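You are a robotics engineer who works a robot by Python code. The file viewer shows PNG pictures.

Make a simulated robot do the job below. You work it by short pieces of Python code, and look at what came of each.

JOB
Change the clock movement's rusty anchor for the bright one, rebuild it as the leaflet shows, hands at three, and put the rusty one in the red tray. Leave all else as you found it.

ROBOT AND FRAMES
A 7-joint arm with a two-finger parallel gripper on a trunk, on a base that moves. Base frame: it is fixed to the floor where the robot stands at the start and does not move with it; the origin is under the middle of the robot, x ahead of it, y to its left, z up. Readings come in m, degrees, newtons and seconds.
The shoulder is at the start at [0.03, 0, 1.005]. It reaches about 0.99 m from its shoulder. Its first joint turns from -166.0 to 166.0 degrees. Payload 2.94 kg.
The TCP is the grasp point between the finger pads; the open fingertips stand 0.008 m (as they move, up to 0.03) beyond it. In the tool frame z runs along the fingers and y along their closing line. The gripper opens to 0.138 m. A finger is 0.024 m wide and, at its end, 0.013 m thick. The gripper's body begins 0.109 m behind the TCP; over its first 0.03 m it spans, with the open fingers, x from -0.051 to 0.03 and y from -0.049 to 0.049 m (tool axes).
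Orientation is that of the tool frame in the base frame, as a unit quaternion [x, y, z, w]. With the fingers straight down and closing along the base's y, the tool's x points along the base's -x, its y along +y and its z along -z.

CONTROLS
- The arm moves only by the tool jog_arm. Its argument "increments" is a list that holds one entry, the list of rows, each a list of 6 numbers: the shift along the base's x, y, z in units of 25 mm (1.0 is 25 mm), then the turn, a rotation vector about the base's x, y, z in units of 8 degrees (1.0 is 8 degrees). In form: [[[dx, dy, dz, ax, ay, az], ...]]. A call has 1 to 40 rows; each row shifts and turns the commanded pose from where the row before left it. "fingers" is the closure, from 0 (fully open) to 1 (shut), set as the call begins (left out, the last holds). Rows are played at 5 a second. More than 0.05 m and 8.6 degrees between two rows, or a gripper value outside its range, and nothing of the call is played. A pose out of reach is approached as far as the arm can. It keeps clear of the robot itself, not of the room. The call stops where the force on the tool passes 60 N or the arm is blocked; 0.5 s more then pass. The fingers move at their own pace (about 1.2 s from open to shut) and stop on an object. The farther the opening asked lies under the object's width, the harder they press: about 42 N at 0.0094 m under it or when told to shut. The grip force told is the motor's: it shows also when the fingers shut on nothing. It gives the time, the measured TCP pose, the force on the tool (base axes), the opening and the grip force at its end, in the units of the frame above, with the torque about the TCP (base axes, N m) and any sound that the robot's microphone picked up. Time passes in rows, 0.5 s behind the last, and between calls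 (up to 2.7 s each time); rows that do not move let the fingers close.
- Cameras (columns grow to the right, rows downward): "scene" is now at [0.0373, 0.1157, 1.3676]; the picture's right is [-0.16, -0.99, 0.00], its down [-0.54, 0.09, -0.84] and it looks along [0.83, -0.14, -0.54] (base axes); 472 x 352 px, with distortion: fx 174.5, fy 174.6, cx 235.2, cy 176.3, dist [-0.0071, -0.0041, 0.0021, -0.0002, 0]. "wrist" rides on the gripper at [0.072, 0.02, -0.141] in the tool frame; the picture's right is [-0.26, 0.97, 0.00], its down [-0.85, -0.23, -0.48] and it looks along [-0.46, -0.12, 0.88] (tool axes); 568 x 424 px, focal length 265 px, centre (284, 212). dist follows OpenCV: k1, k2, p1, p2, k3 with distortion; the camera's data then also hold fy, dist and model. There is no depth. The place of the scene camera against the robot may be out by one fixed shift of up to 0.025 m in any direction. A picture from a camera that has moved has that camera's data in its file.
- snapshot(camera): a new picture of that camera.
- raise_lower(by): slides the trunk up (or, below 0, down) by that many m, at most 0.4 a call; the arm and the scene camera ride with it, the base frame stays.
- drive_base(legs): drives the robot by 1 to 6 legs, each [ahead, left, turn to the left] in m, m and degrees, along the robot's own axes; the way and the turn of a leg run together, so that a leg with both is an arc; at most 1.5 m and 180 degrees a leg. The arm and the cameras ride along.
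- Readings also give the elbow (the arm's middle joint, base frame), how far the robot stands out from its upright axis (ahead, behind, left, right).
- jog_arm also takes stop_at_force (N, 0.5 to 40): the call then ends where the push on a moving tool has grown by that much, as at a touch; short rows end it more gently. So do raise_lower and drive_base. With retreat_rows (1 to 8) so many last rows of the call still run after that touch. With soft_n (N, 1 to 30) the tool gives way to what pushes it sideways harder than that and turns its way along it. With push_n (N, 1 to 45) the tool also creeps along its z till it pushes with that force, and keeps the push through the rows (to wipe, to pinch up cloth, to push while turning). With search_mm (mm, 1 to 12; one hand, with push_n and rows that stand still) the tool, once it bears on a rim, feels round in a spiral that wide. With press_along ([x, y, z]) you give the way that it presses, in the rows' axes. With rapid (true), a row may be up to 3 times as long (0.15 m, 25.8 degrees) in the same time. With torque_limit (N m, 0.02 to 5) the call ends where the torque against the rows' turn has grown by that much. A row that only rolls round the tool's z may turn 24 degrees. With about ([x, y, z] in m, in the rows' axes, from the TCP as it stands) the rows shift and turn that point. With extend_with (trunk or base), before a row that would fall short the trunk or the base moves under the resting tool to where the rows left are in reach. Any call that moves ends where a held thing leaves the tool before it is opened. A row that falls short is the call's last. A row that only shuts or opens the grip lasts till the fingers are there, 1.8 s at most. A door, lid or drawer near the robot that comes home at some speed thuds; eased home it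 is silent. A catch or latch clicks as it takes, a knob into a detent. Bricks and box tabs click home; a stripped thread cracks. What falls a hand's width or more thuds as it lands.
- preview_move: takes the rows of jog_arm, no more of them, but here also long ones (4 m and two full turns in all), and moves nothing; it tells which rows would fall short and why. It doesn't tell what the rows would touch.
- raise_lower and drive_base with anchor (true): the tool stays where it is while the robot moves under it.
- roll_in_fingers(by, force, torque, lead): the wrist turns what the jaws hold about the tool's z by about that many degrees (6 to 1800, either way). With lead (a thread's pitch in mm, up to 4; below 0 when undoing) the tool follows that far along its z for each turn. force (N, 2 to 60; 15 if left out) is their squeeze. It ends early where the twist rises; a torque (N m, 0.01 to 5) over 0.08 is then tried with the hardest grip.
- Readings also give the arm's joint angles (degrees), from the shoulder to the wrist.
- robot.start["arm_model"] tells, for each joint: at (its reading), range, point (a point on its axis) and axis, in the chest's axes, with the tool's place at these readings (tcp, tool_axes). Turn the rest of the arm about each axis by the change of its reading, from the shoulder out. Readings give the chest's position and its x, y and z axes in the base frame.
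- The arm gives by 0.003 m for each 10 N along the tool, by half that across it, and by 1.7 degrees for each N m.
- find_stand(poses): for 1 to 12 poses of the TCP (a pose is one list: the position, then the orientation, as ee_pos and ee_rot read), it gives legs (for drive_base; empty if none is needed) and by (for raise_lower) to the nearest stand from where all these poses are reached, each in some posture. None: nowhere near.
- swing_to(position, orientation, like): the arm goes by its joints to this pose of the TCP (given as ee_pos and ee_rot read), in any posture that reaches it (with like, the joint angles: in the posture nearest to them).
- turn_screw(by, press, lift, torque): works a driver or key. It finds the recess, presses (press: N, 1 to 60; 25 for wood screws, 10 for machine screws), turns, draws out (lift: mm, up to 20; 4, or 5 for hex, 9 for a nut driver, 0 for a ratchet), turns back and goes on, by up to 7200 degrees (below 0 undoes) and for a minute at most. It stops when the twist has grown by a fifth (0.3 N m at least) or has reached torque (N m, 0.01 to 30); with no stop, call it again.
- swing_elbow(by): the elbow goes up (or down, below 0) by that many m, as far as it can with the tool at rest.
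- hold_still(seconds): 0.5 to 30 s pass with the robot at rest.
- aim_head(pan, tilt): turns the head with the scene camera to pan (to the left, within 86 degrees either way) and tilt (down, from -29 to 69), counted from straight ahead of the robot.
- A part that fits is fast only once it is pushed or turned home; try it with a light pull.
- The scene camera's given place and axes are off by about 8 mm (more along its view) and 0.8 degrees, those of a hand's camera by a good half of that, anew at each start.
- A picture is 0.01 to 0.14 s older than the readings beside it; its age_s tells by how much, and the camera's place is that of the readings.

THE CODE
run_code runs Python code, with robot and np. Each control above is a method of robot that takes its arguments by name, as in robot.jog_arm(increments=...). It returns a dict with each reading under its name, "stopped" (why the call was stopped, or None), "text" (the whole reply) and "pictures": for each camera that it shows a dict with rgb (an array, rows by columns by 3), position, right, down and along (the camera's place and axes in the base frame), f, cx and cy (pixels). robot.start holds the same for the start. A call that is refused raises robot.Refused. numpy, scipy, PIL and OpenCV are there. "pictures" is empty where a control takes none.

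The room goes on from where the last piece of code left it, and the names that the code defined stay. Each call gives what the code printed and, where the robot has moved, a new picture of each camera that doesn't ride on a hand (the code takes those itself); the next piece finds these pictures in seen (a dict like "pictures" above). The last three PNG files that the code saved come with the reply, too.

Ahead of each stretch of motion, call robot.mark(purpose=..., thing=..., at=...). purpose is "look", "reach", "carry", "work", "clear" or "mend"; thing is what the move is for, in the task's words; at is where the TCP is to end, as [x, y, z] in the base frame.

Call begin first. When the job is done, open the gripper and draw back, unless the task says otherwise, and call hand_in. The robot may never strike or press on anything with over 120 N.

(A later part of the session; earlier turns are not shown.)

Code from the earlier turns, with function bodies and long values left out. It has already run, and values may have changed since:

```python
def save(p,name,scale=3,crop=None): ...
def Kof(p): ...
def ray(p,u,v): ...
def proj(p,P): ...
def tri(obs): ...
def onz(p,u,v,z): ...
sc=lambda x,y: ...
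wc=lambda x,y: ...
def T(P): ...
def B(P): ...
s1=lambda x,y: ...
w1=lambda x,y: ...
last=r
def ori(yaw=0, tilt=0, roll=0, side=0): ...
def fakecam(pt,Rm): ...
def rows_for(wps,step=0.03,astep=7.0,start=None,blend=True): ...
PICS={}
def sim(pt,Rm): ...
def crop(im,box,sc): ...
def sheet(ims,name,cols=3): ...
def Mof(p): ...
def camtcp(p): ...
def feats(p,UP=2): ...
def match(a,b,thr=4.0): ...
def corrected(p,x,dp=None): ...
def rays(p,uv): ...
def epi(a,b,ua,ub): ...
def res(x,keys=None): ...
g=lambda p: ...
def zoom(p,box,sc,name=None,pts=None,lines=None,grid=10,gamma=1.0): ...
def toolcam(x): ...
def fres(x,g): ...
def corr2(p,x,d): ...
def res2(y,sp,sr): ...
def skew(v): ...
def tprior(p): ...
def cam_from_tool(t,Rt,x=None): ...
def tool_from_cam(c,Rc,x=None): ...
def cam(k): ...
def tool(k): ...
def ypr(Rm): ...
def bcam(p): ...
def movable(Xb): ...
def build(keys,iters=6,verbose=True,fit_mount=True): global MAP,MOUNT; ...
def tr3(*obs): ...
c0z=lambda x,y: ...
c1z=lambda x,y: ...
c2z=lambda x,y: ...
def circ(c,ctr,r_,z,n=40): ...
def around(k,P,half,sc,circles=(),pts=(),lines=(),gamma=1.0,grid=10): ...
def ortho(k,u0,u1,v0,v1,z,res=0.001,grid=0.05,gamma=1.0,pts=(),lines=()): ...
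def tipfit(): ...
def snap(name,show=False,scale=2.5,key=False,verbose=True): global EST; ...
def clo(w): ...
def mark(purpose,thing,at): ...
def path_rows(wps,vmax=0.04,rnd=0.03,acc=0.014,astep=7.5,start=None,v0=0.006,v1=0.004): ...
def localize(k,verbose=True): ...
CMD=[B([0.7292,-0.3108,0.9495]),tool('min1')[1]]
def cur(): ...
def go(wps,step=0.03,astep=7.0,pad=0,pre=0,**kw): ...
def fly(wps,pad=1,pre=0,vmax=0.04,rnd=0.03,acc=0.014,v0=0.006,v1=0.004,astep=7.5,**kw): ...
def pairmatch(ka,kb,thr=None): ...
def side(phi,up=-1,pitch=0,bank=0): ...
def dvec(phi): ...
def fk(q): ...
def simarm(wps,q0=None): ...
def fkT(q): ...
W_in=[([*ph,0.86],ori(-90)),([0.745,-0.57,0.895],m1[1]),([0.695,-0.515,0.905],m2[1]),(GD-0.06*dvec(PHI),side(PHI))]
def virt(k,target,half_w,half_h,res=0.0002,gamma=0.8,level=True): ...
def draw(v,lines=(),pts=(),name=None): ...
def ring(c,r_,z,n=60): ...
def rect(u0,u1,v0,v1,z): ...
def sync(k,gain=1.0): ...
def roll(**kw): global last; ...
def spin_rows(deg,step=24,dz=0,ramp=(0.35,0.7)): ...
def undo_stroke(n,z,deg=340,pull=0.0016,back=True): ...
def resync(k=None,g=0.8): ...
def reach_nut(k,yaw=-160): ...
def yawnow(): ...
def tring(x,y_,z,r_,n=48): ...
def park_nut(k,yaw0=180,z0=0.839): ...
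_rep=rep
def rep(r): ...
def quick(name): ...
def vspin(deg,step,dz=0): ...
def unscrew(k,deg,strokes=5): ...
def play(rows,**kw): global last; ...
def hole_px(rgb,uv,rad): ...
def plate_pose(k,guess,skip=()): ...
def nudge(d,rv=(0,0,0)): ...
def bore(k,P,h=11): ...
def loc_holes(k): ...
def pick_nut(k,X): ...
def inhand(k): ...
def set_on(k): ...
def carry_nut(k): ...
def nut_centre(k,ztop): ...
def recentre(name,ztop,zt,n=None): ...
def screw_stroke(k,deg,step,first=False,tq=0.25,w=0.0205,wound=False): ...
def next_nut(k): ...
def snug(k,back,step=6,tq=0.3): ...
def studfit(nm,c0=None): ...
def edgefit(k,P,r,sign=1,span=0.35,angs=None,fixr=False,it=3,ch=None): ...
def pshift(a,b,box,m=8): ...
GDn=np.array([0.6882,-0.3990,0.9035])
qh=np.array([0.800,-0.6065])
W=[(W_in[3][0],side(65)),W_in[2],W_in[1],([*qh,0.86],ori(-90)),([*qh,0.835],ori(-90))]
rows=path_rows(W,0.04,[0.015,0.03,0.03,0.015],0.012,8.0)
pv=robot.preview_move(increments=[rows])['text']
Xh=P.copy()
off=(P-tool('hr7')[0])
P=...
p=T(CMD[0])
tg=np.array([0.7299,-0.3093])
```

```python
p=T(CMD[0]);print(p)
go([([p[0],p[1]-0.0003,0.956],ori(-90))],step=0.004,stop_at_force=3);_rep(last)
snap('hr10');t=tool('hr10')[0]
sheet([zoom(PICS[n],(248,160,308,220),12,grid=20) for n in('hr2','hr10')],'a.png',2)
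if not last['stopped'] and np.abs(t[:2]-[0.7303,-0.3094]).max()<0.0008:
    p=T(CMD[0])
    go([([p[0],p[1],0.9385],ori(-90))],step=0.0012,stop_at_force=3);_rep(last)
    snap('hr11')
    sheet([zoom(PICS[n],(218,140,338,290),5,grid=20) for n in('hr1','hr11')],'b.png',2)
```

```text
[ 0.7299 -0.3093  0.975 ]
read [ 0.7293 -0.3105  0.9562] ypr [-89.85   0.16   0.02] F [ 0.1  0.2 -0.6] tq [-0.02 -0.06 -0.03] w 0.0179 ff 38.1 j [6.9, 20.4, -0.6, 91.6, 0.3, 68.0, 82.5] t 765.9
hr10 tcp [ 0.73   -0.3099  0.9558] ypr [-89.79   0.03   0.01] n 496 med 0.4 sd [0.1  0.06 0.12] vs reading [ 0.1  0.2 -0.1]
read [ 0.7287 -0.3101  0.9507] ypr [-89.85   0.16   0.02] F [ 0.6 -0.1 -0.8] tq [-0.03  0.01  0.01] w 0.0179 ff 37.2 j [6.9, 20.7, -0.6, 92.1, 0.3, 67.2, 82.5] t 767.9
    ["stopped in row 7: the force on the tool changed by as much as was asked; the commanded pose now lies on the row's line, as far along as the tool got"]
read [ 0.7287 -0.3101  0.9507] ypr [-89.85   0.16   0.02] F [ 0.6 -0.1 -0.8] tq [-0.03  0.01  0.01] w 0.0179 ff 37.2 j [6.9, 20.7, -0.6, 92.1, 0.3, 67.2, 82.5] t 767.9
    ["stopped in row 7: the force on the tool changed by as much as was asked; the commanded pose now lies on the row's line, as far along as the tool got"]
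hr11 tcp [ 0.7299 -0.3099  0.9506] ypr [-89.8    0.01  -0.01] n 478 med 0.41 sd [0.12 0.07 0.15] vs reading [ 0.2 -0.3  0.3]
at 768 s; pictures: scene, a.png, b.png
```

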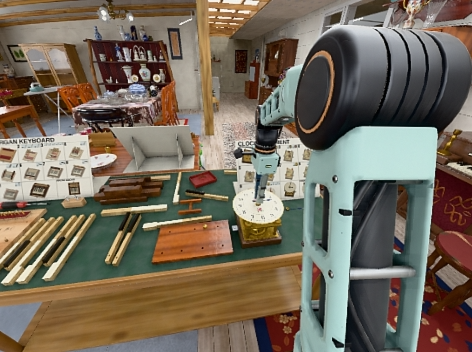

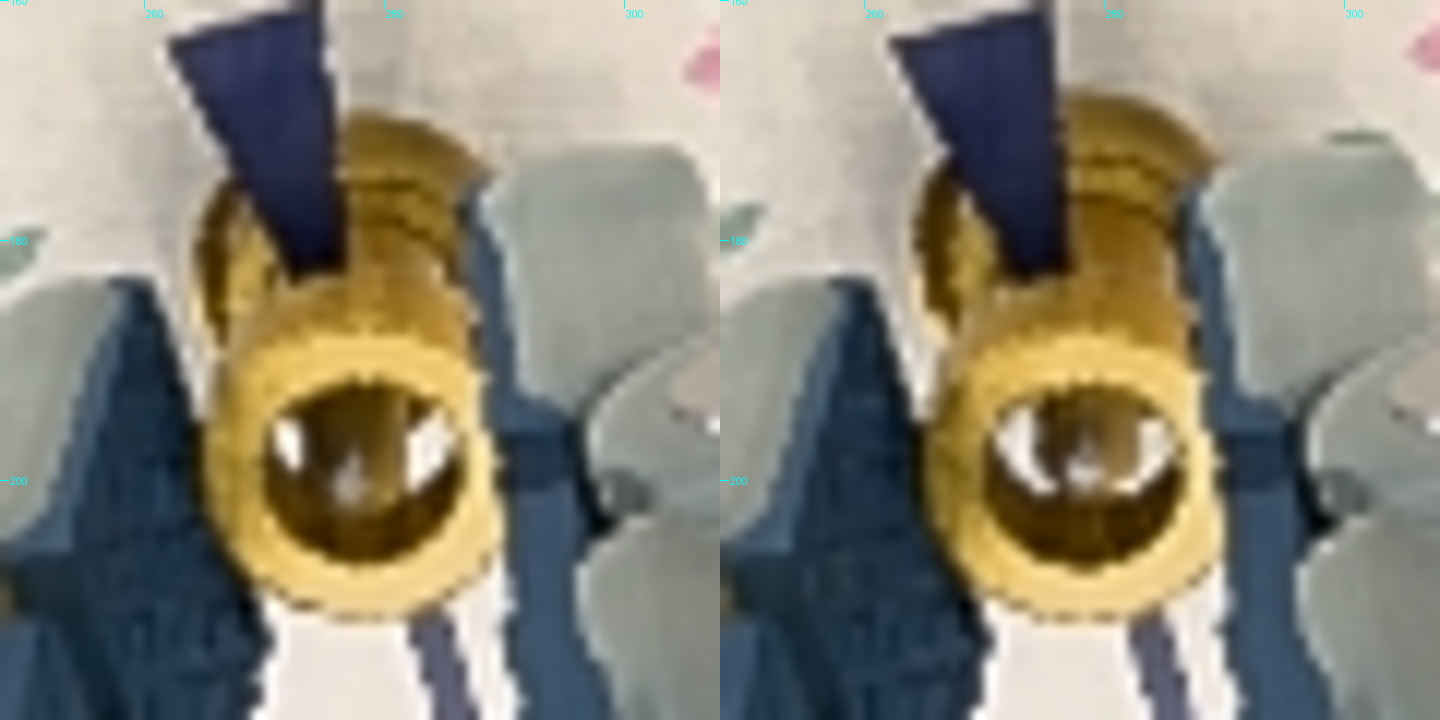

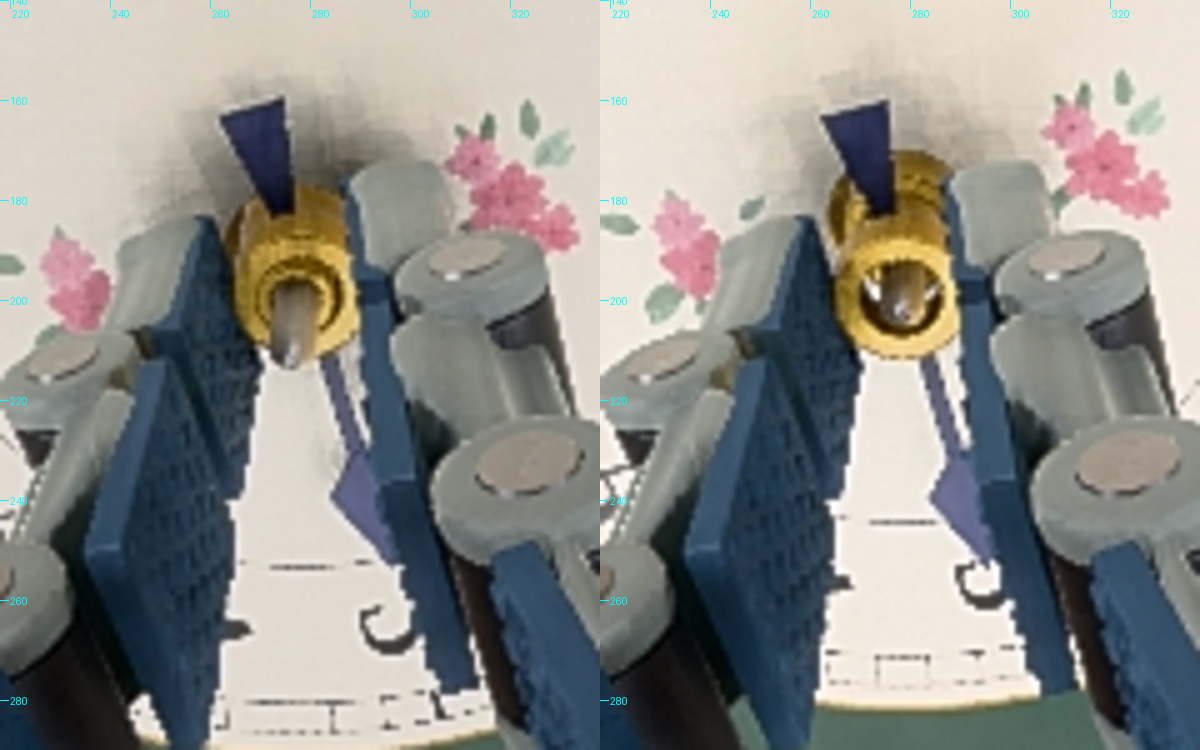

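```python
p=T(CMD[0]);print(p)
go([(p+[0.0002,0.0005,0.0005],ori(-90))],step=0.001,pad=1)
snap('hr12');t=tool('hr12')[0]
sheet([zoom(PICS[n],(248,160,308,220),10,grid=20) for n in('hr11','hr12','hr1')],'a.png',3)
if np.abs(t[:2]-[0.7303,-0.3091]).max()<0.0006:
    p=T(CMD[0])
    go([([p[0],p[1],0.9385],ori(-90))],step=0.0012,stop_at_force=3);_rep(last)
    snap('hr13')
    sheet([zoom(PICS[n],(218,140,338,290),5,grid=20) for n in('hr1','hr13')],'b.png',2)
```

```text
[ 0.7299 -0.3096  0.9507]
hr12 tcp [ 0.73   -0.3099  0.9505] ypr [-89.8    0.02   0.01] n 462 med 0.4 sd [0.11 0.07 0.15] vs reading [ 0.2 -0.3  0.2]
at 768 s; pictures: scene, a.png
```

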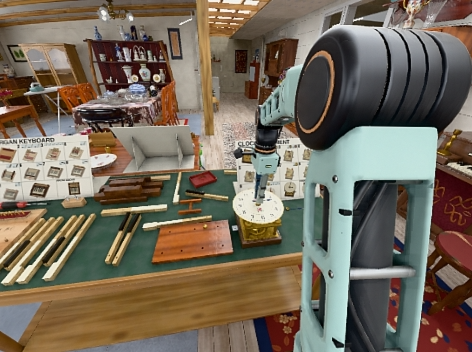

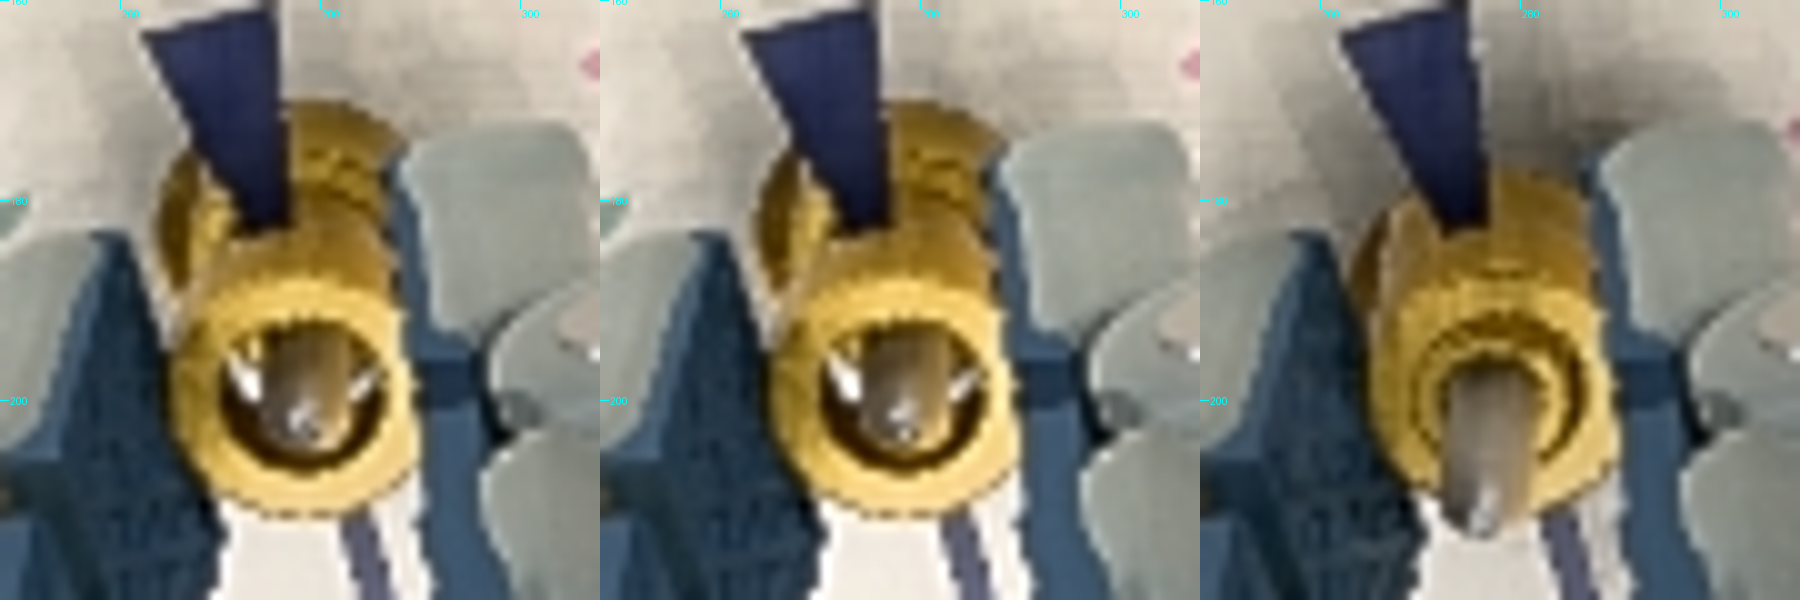

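```python
p=T(CMD[0])
go([(p+[0.0002,0.0005,0.0003],ori(-90))],step=0.001,pad=1)
snap('hr12');t=tool('hr12')[0]
sheet([zoom(PICS[n],(248,160,308,220),10,grid=20) for n in('hr11','hr12','hr1')],'a.png',3)
if np.abs(t[:2]-[0.7303,-0.3091]).max()<0.0006:
    p=T(CMD[0])
    go([([p[0],p[1],0.9385],ori(-90))],step=0.0012,stop_at_force=3);_rep(last)
    snap('hr13')
    sheet([zoom(PICS[n],(218,140,338,290),5,grid=20) for n in('hr1','hr13')],'b.png',2)
```

```text
hr12 tcp [ 0.7299 -0.3098  0.9505] ypr [-89.79   0.02   0.01] n 438 med 0.37 sd [0.12 0.06 0.13] vs reading [ 0.2 -0.3  0.3]
at 769 s; pictures: scene, a.png
```

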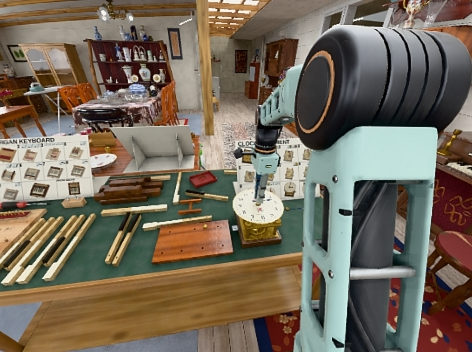

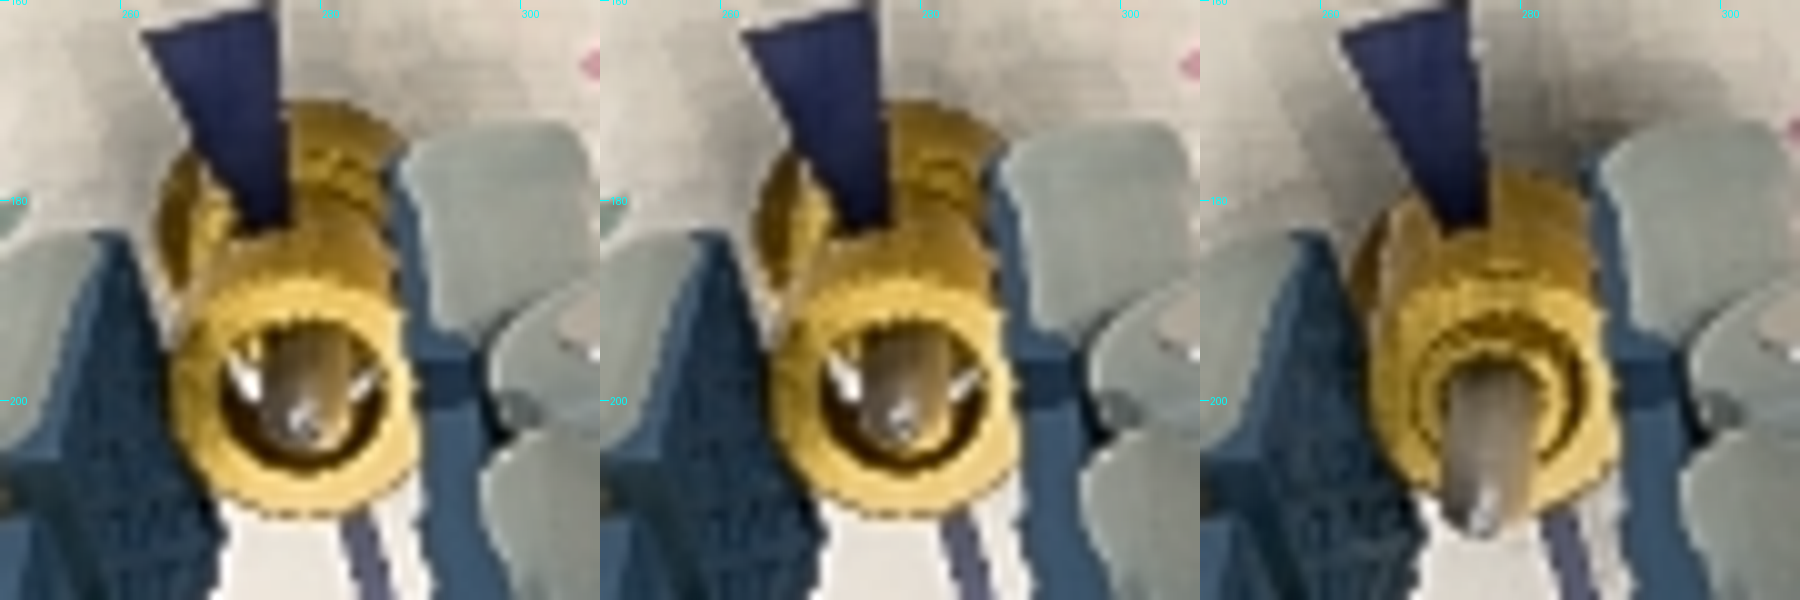

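```python
p=T(CMD[0])
go([(p+[0.0,0.0005,0.0],ori(-90))],step=0.001,pad=1);_rep(last)
snap('hr12');t=tool('hr12')[0]
sheet([zoom(PICS[n],(248,160,308,220),10,grid=20) for n in('hr11','hr12','hr1')],'a.png',3)
if np.abs(t[:2]-[0.7303,-0.3091]).max()<0.0006:
    p=T(CMD[0])
    go([([p[0],p[1],0.9385],ori(-90))],step=0.0012,stop_at_force=3);_rep(last)
    snap('hr13')
    sheet([zoom(PICS[n],(218,140,338,290),5,grid=20) for n in('hr1','hr13')],'b.png',2)
```

```text
read [ 0.7299 -0.3095  0.9508] ypr [-89.85   0.16   0.02] F [-0.1 -0.6  0.7] tq [ 0.02  0.03 -0.02] w 0.0179 ff 37.6 j [6.8, 20.6, -0.6, 92.0, 0.3, 67.4, 82.6] t 769.4
hr12 tcp [ 0.7301 -0.3088  0.9516] ypr [-89.79   0.05   0.02] n 462 med 0.38 sd [0.12 0.07 0.15] vs reading [-0.5  0.7 -0.1]
read [ 0.7305 -0.3097  0.9398] ypr [-89.85   0.16   0.02] F [-0.5  0.1  1.2] tq [-0.02  0.02  0.01] w 0.0179 ff 37.9 j [6.8, 21.2, -0.7, 93.1, 0.3, 65.8, 82.5] t 772.1
    ["stopped in row 11: the force on the tool changed by as much as was asked; the commanded pose now lies on the row's line, as far along as the tool got"]
read [ 0.7305 -0.3097  0.9398] ypr [-89.85   0.16   0.02] F [-0.5  0.1  1.2] tq [-0.02  0.02  0.01] w 0.0179 ff 37.9 j [6.8, 21.2, -0.7, 93.1, 0.3, 65.8, 82.5] t 772.1
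    ["stopped in row 11: the force on the tool changed by as much as was asked; the commanded pose now lies on the row's line, as far along as the tool got"]
hr13 tcp [ 0.7301 -0.3092  0.9405] ypr [-89.8    0.03  -0.01] n 399 med 0.45 sd [0.1  0.07 0.12] vs reading [-0.1  0.4 -0.3]
at 772 s; pictures: scene, a.png, b.png
```

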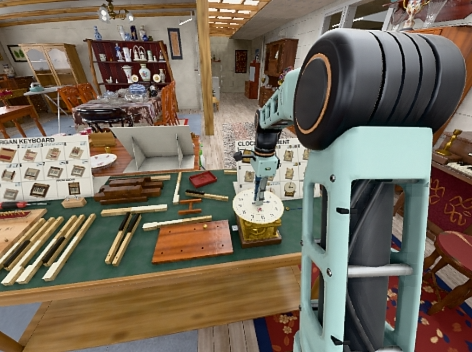

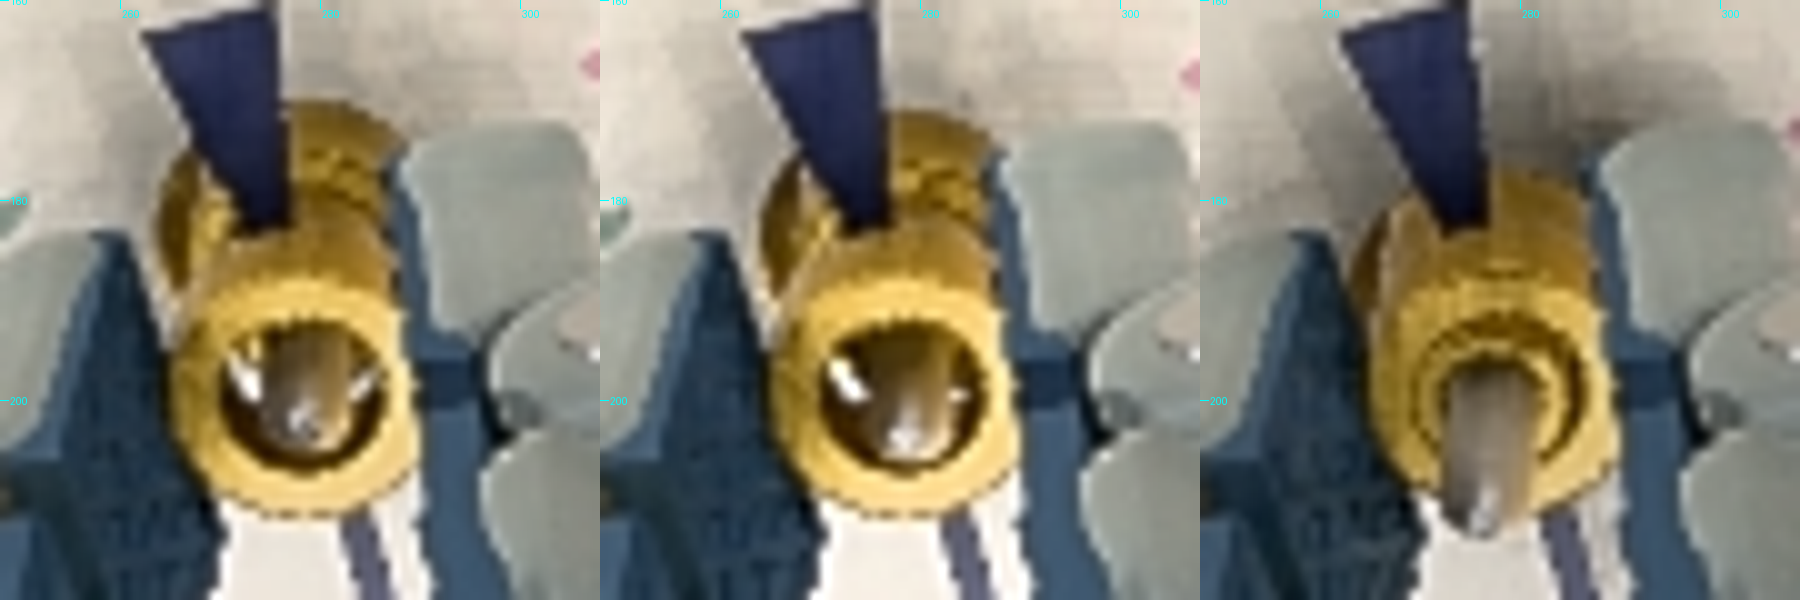

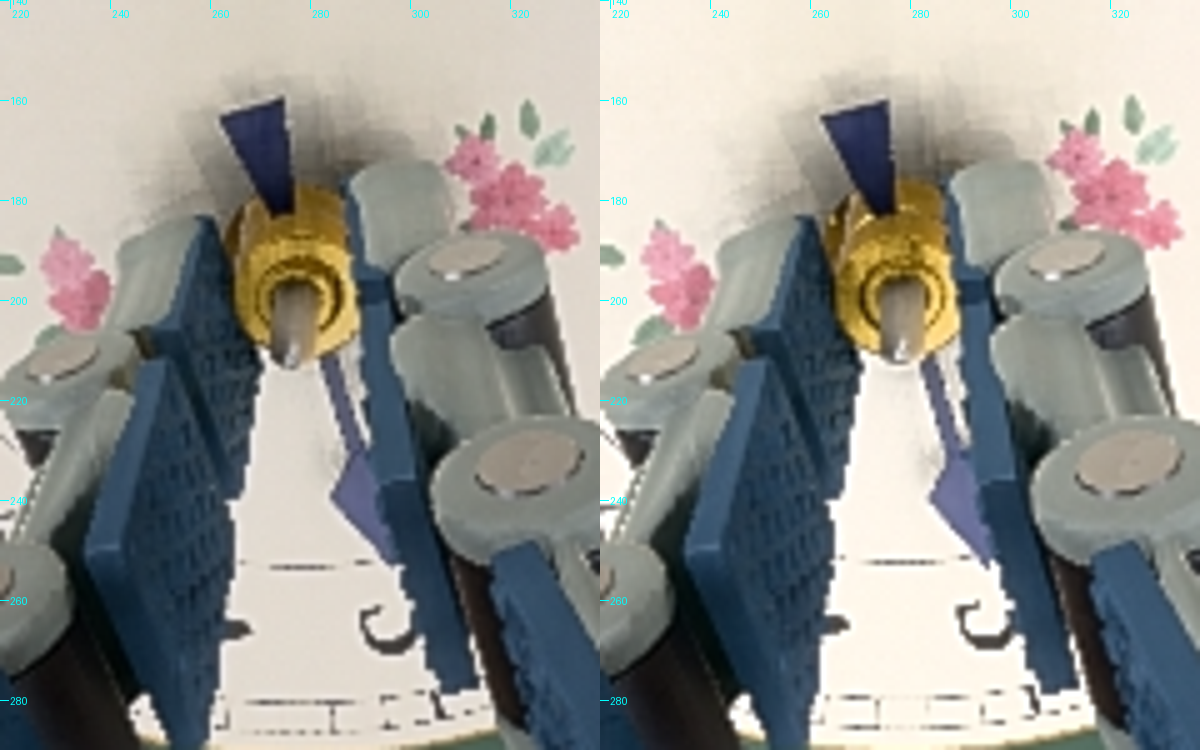

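```python
mark('clear','hour hand',[0.730,-0.3093,0.99])
go([],pad=1,fingers=clo(0.031));snap('hr14');resync('hr14',1.0);p=T(CMD[0])
qm=np.array([0.805,-0.4833])
mark('reach','minute hand',[*qm,0.8106])
fly([([p[0],p[1],0.99],ori(-90)),([*qm,0.975],ori(-90)),([*qm,0.835],ori(-90))],rnd=[0.02,0.05],pad=2);_rep(last)
snap('min7')
for nm in('min6','min7'):
    P,rr,e=edgefit(nm,[*qm,0.7895],0.008,sign=-1,span=0.3);print(nm,tool(nm)[0],P,rr,e,proj(cam(nm),P),(P-tool(nm)[0])*1000)
sheet([zoom(PICS[n],(198,120,358,300),4,grid=20) for n in('hr0','hr14')],'a.png',2)
sheet([zoom(PICS[n],(178,100,378,300),4,grid=20) for n in('min6','min7')],'b.png',2)
```

```text
hr14 tcp [ 0.7306 -0.3094  0.9407] ypr [-90.31   0.06  -0.07] n 406 med 0.45 sd [0.11 0.07 0.15] vs reading [-0.2  0.  -0.5]
read [ 0.8037 -0.4843  0.8358] ypr [-89.85   0.     0.  ] F [ 0.4 -0.4 -0.3] tq [-0.03 -0.01 -0.02] w 0.03 ff 0.2 j [20.0, 45.9, -4.7, 69.9, 3.8, 64.4, 65.1] t 775.6
    ['mean force: [-0.42, 0.15, -0.29]']
min7 tcp [ 0.8044 -0.4826  0.8352] ypr [-89.85   0.1   -0.01] n 130 med 1.17 sd [0.08 0.09 0.15] vs reading [ 0.4  0.6 -0.6]
min6 [ 0.8054 -0.4837  0.8111] [ 0.8054 -0.4837  0.7895] 0.008023251020061798 0.0705279086076583 [[277.9735 198.6409]] [ -0.0501  -0.0316 -21.5869]
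min7 [ 0.8044 -0.4826  0.8352] [ 0.8054 -0.4835  0.7895] 0.008053085315106743 0.062129644945755826 [[280.2002 185.3849]] [  0.9684  -0.8255 -45.7453]
at 776 s; pictures: scene, a.png, b.png
```

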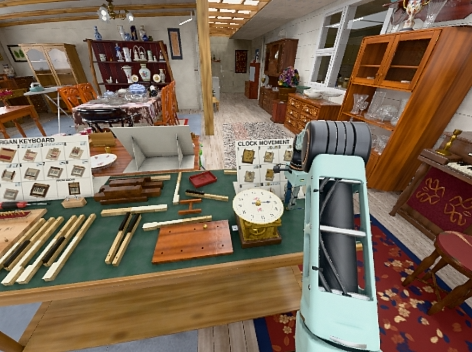

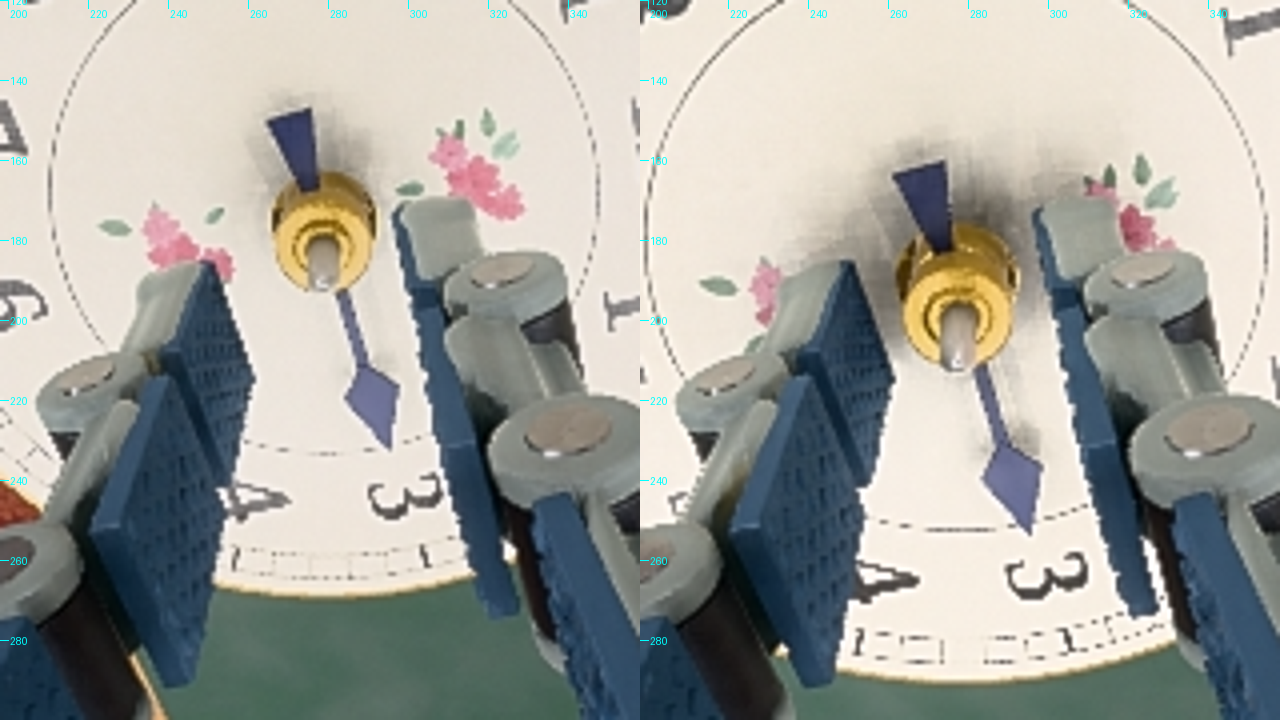

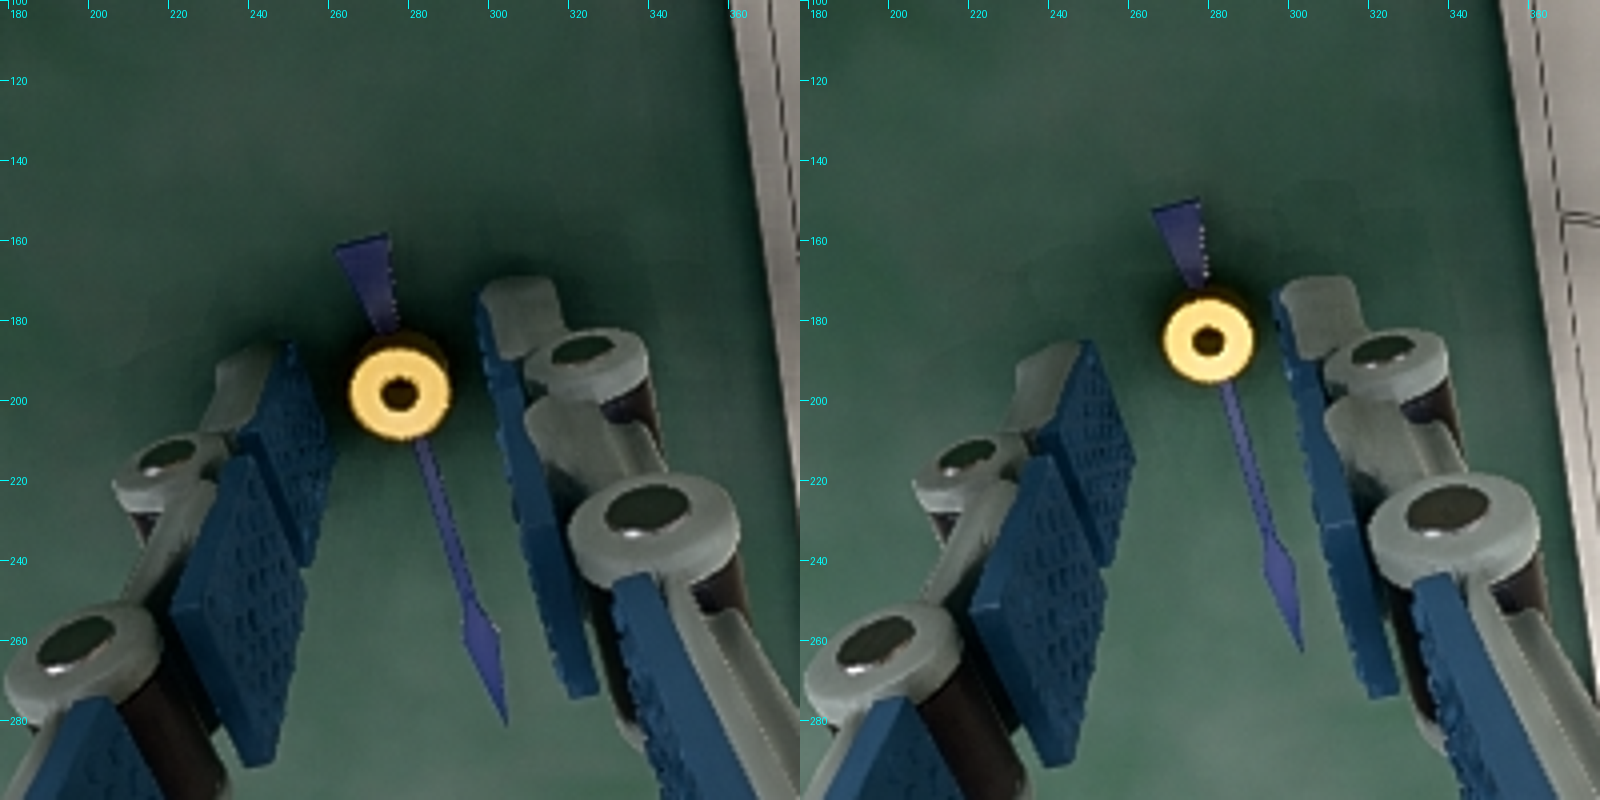

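```python
Xm=P.copy()
resync('min7',0.7)
fly([([Xm[0],Xm[1],0.8111],ori(-90))],vmax=0.008,pad=1,stop_at_force=5);_rep(last)
snap('min8');P,rr,e=edgefit('min8',[*qm,0.7895],0.008,sign=-1,span=0.25);off=(P-tool('min8')[0]);print(P,proj(cam('min8'),P),off*1000)
if np.abs(off[:2]).max()<0.0015 and abs(off[2]+0.0215)<0.0014:
    go([],pad=2,fingers=clo(0.007));_rep(last)
    snap('min9');P,rr,e=edgefit('min9',[*qm,0.7895],0.0032,span=0.3);print(P,rr,proj(cam('min9'),P),(P-tool('min9')[0])*1000)
    sheet([zoom(PICS[n],(238,150,318,290),6,grid=20) for n in('min2','min5','min9')],'a.png',3)
```

```text
read [ 0.8047 -0.4839  0.8099] ypr [-89.85   0.09  -0.07] F [-0.1 -0.2 -0.3] tq [ 0.01  0.01 -0.02] w 0.03 ff 0.1 j [20.1, 47.6, -4.7, 70.9, 4.0, 61.7, 64.9] t 776.9
min8 tcp [ 0.8047 -0.4833  0.8108] ypr [-89.82   0.03  -0.02] n 81 med 0.76 sd [0.07 0.1  0.15] vs reading [-0.1  0.2  0.3]
[ 0.8055 -0.4836  0.7895] [[279.3762 198.8179]] [  0.8299  -0.2533 -21.2706]
read [ 0.8051 -0.4845  0.8112] ypr [-89.85   0.09  -0.07] F [ 0.5  0.5 -0.2] tq [-0.   -0.01 -0.02] w 0.0159 ff 37.1 j [20.0, 47.8, -4.7, 70.6, 4.0, 61.8, 65.0] t 777.9
    ['mean force: [-0.01, 0.26, 0.06]']
min9 tcp [ 0.8056 -0.4835  0.811 ] ypr [-89.76   0.1   -0.02] n 81 med 1.03 sd [0.1  0.15 0.19] vs reading [-0.2  0.4 -0.3]
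[ 0.8056 -0.4835  0.7895] 0.003221413918273599 [[278.0466 198.6528]] [ -0.0034   0.0116 -21.504 ]
at 778 s; pictures: scene, a.png
```

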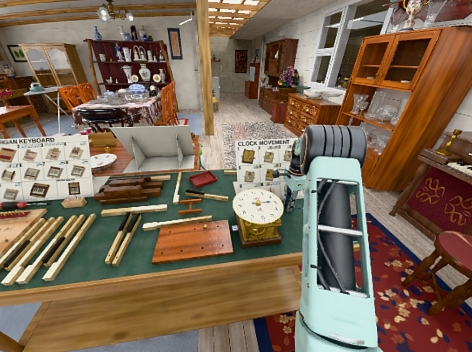

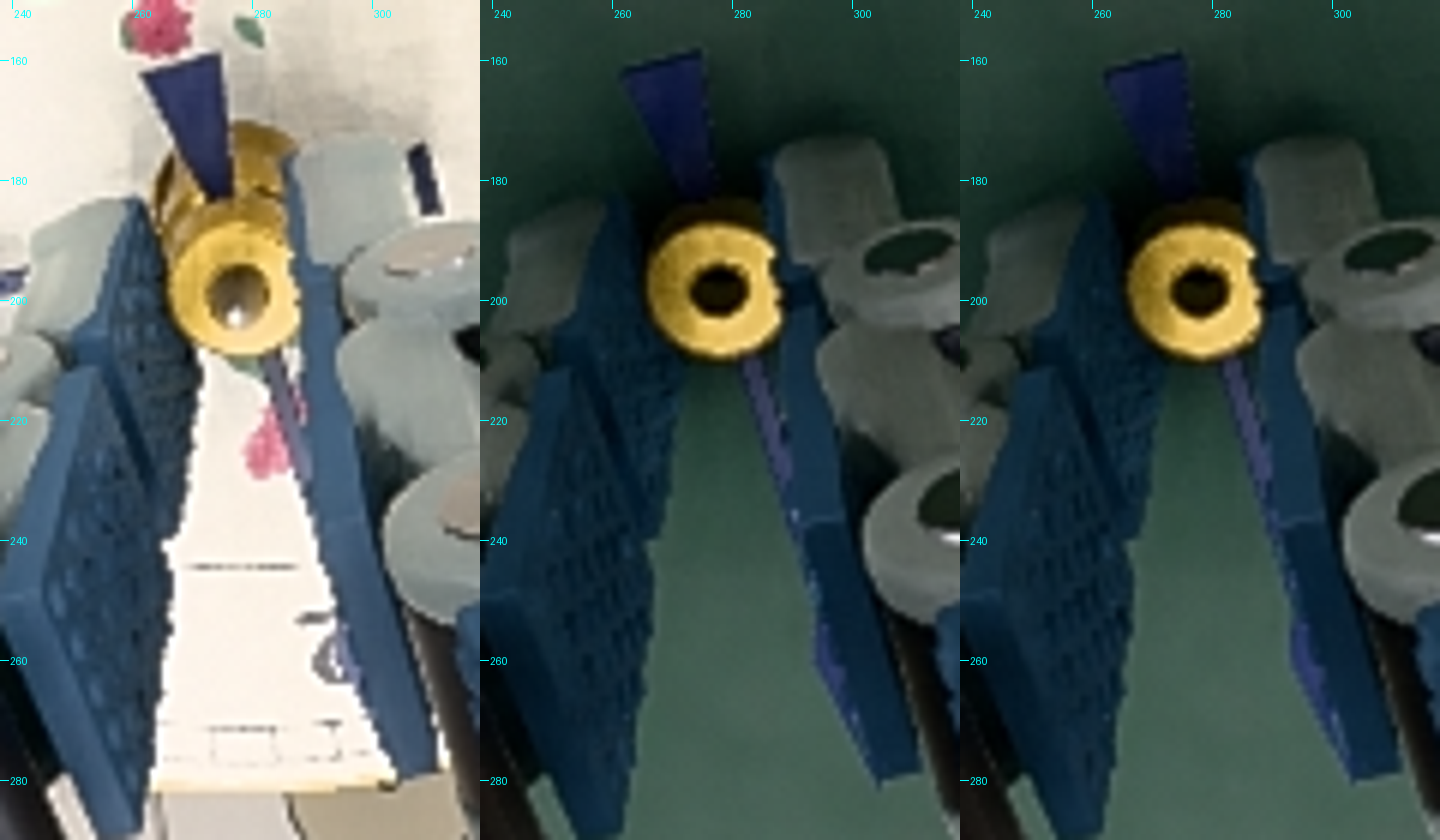

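```python
resync('min9',1.0);p=T(CMD[0])
tg=np.array([0.7300,-0.3096])
mark('carry','minute hand',[*tg,0.951])
fly([([p[0],p[1],0.93],ori(-85)),([0.768,-0.40,0.99],ori(-45)),([*tg,0.99],ori(-3)),([*tg,0.973],ori())],rnd=[0.04,0.04,0.01],pad=2,astep=8);_rep(last)
snap('min10')
sheet([zoom(PICS[n],(228,140,328,230),8,grid=20) for n in('min3','min10')],'a.png',2);print(tool('min3')[0],tool('min2')[0])
```

```text
read [ 0.7304 -0.3089  0.9737] ypr [-0.2  -0.34 -0.05] F [ 0.4  0.5 -0.7] tq [-0.    0.03  0.  ] w 0.0159 ff 37.5 j [19.4, 19.8, 15.6, 90.4, -5.6, 70.2, -2.3] t 781.6
    ['mean force: [0.24, -0.43, -0.54]']
min10 tcp [ 0.729  -0.3091  0.9734] ypr [-0.21 -0.44 -0.14] n 916 med 0.32 sd [0.04 0.05 0.04] vs reading [-0.7  0.4 -0.2]
[ 0.7303 -0.3083  0.9624] [ 0.7301 -0.309   0.9514]
at 782 s; pictures: scene, a.png
```

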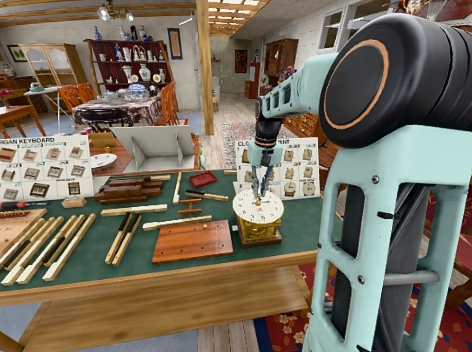

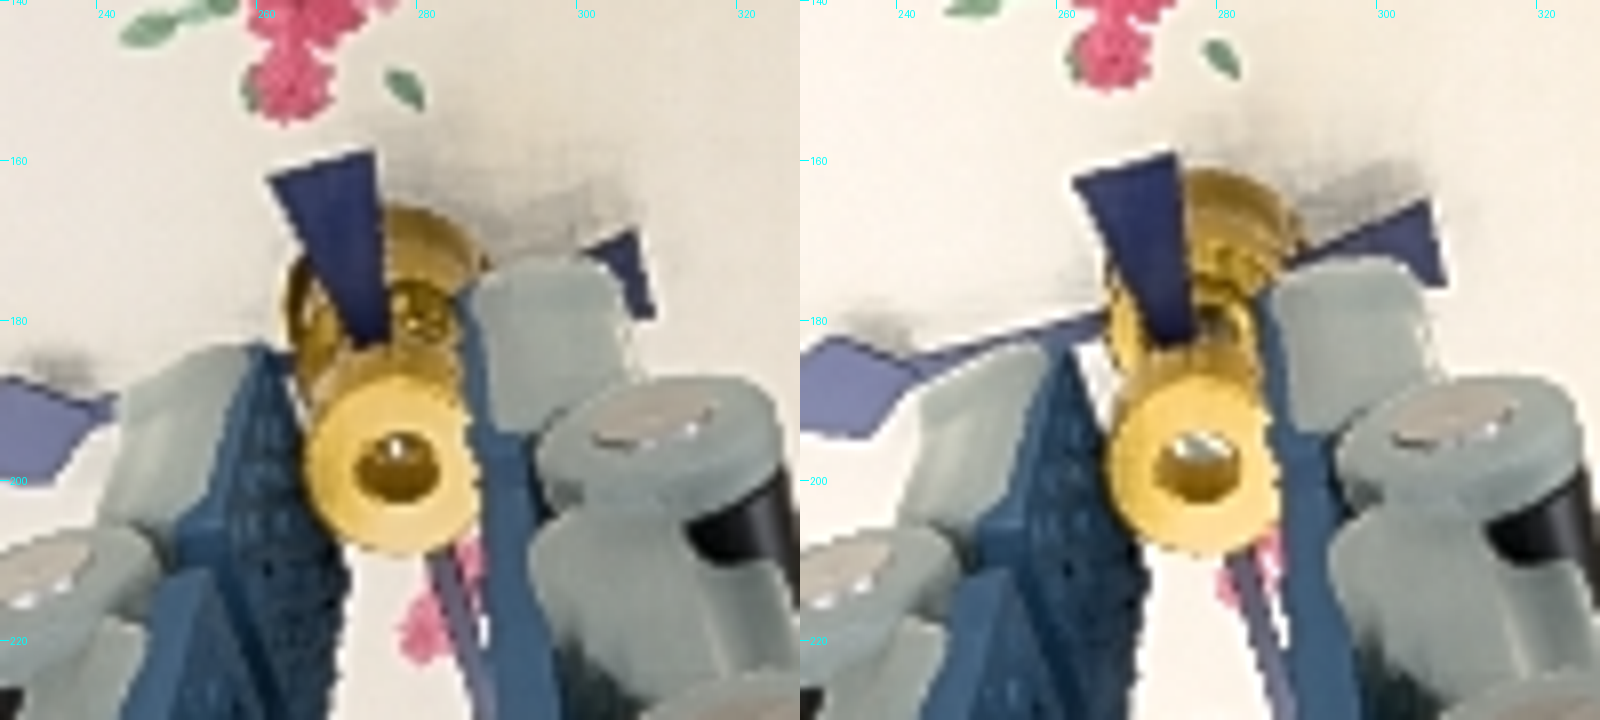

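```python
p=T(CMD[0])
go([([p[0]+0.0008,p[1],0.969],ori(0,0.15)),([p[0]+0.0008,p[1],0.949],ori(0,0.15))],step=[0.0015,0.0016],stop_at_force=3.5);_rep(last)
snap('min11')
sheet([zoom(PICS[n],(218,140,338,290),5,grid=20) for n in('min2','min11')],'a.png',2)
```

```text
read [ 0.7298 -0.3101  0.9514] ypr [-0.32 -0.45 -0.07] F [0.4 0.1 2.6] tq [-0.03 -0.01  0.  ] w 0.0159 ff 37.3 j [19.2, 21.0, 15.3, 92.4, -6.0, 67.0, -1.9] t 785.0
min11 tcp [ 0.7304 -0.3095  0.9513] ypr [-0.32 -0.4  -0.13] n 832 med 0.37 sd [0.04 0.05 0.04] vs reading [ 0.6 -0.  -0.2]
at 785 s; pictures: scene, a.png
```

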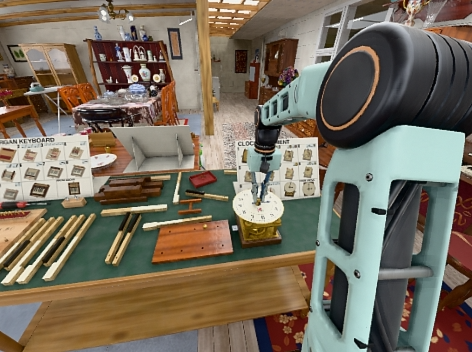

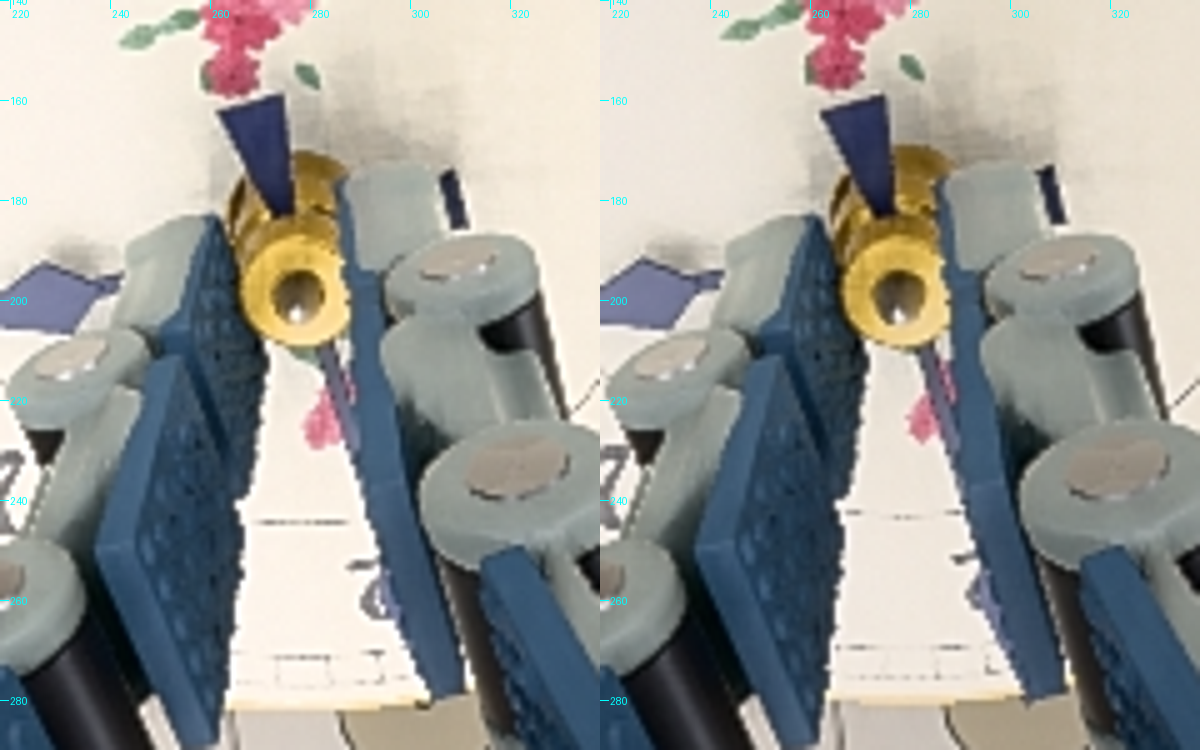

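```python
mark('clear','minute hand',[0.730,-0.3095,0.99])
go([],pad=1,fingers=clo(0.030));snap('min12');resync('min12',1.0);p=T(CMD[0])
qc=np.array([0.7429,-0.1055])
mark('reach','cap',[*qc,0.8245])
fly([([p[0],p[1],0.99],ori()),([*qc,0.97],ori()),([*qc,0.848],ori())],rnd=[0.02,0.05],pad=2);_rep(last)
snap('cap5')
for nm in ['cap0','cap0b','cap1','cap2','cap3','cap4']: print(nm,tool(nm)[0],PICS[nm]['w'])
sheet([zoom(PICS[n],(198,120,358,300),4,grid=20) for n in('min1','min12')],'a.png',2)
sheet([zoom(PICS[n],(238,160,318,240),7,grid=20) for n in('cap0b','cap1','cap2','cap3','cap4','cap5')],'b.png',3)
```

```text
min12 tcp [ 0.7304 -0.3094  0.9499] ypr [-0.33 -0.44 -0.14] n 915 med 0.35 sd [0.04 0.04 0.04] vs reading [-0.8  0.7  0.2]
read [ 0.7447 -0.1059  0.8468] ypr [ 0.14  0.13 -0.1 ] F [-0.6  0.6  1.1] tq [-0.02 -0.01  0.02] w 0.0289 ff 0.1 j [-1.5, 33.1, 19.4, 93.0, -12.7, 56.1, 25.3] t 788.3
    ['mean force: [0.15, 0.42, -0.04]']
cap5 tcp [ 0.7443 -0.1054  0.8463] ypr [ 0.07  0.03 -0.06] n 102 med 1.44 sd [0.13 0.14 0.17] vs reading [-0.7  0.4 -1.5]
cap0 [ 0.7306 -0.31    0.9559] 0.0268
cap0b [ 0.7307 -0.3098  0.9566] 0.0268
cap1 [ 0.7308 -0.3097  0.9585] 0.0162
cap2 [ 0.7304 -0.3086  0.9669] 0.0162
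cap3 [ 0.7423 -0.1046  0.8348] 0.0162
cap4 [ 0.7434 -0.1052  0.824 ] 0.0162
at 788 s; pictures: scene, a.png, b.png
```

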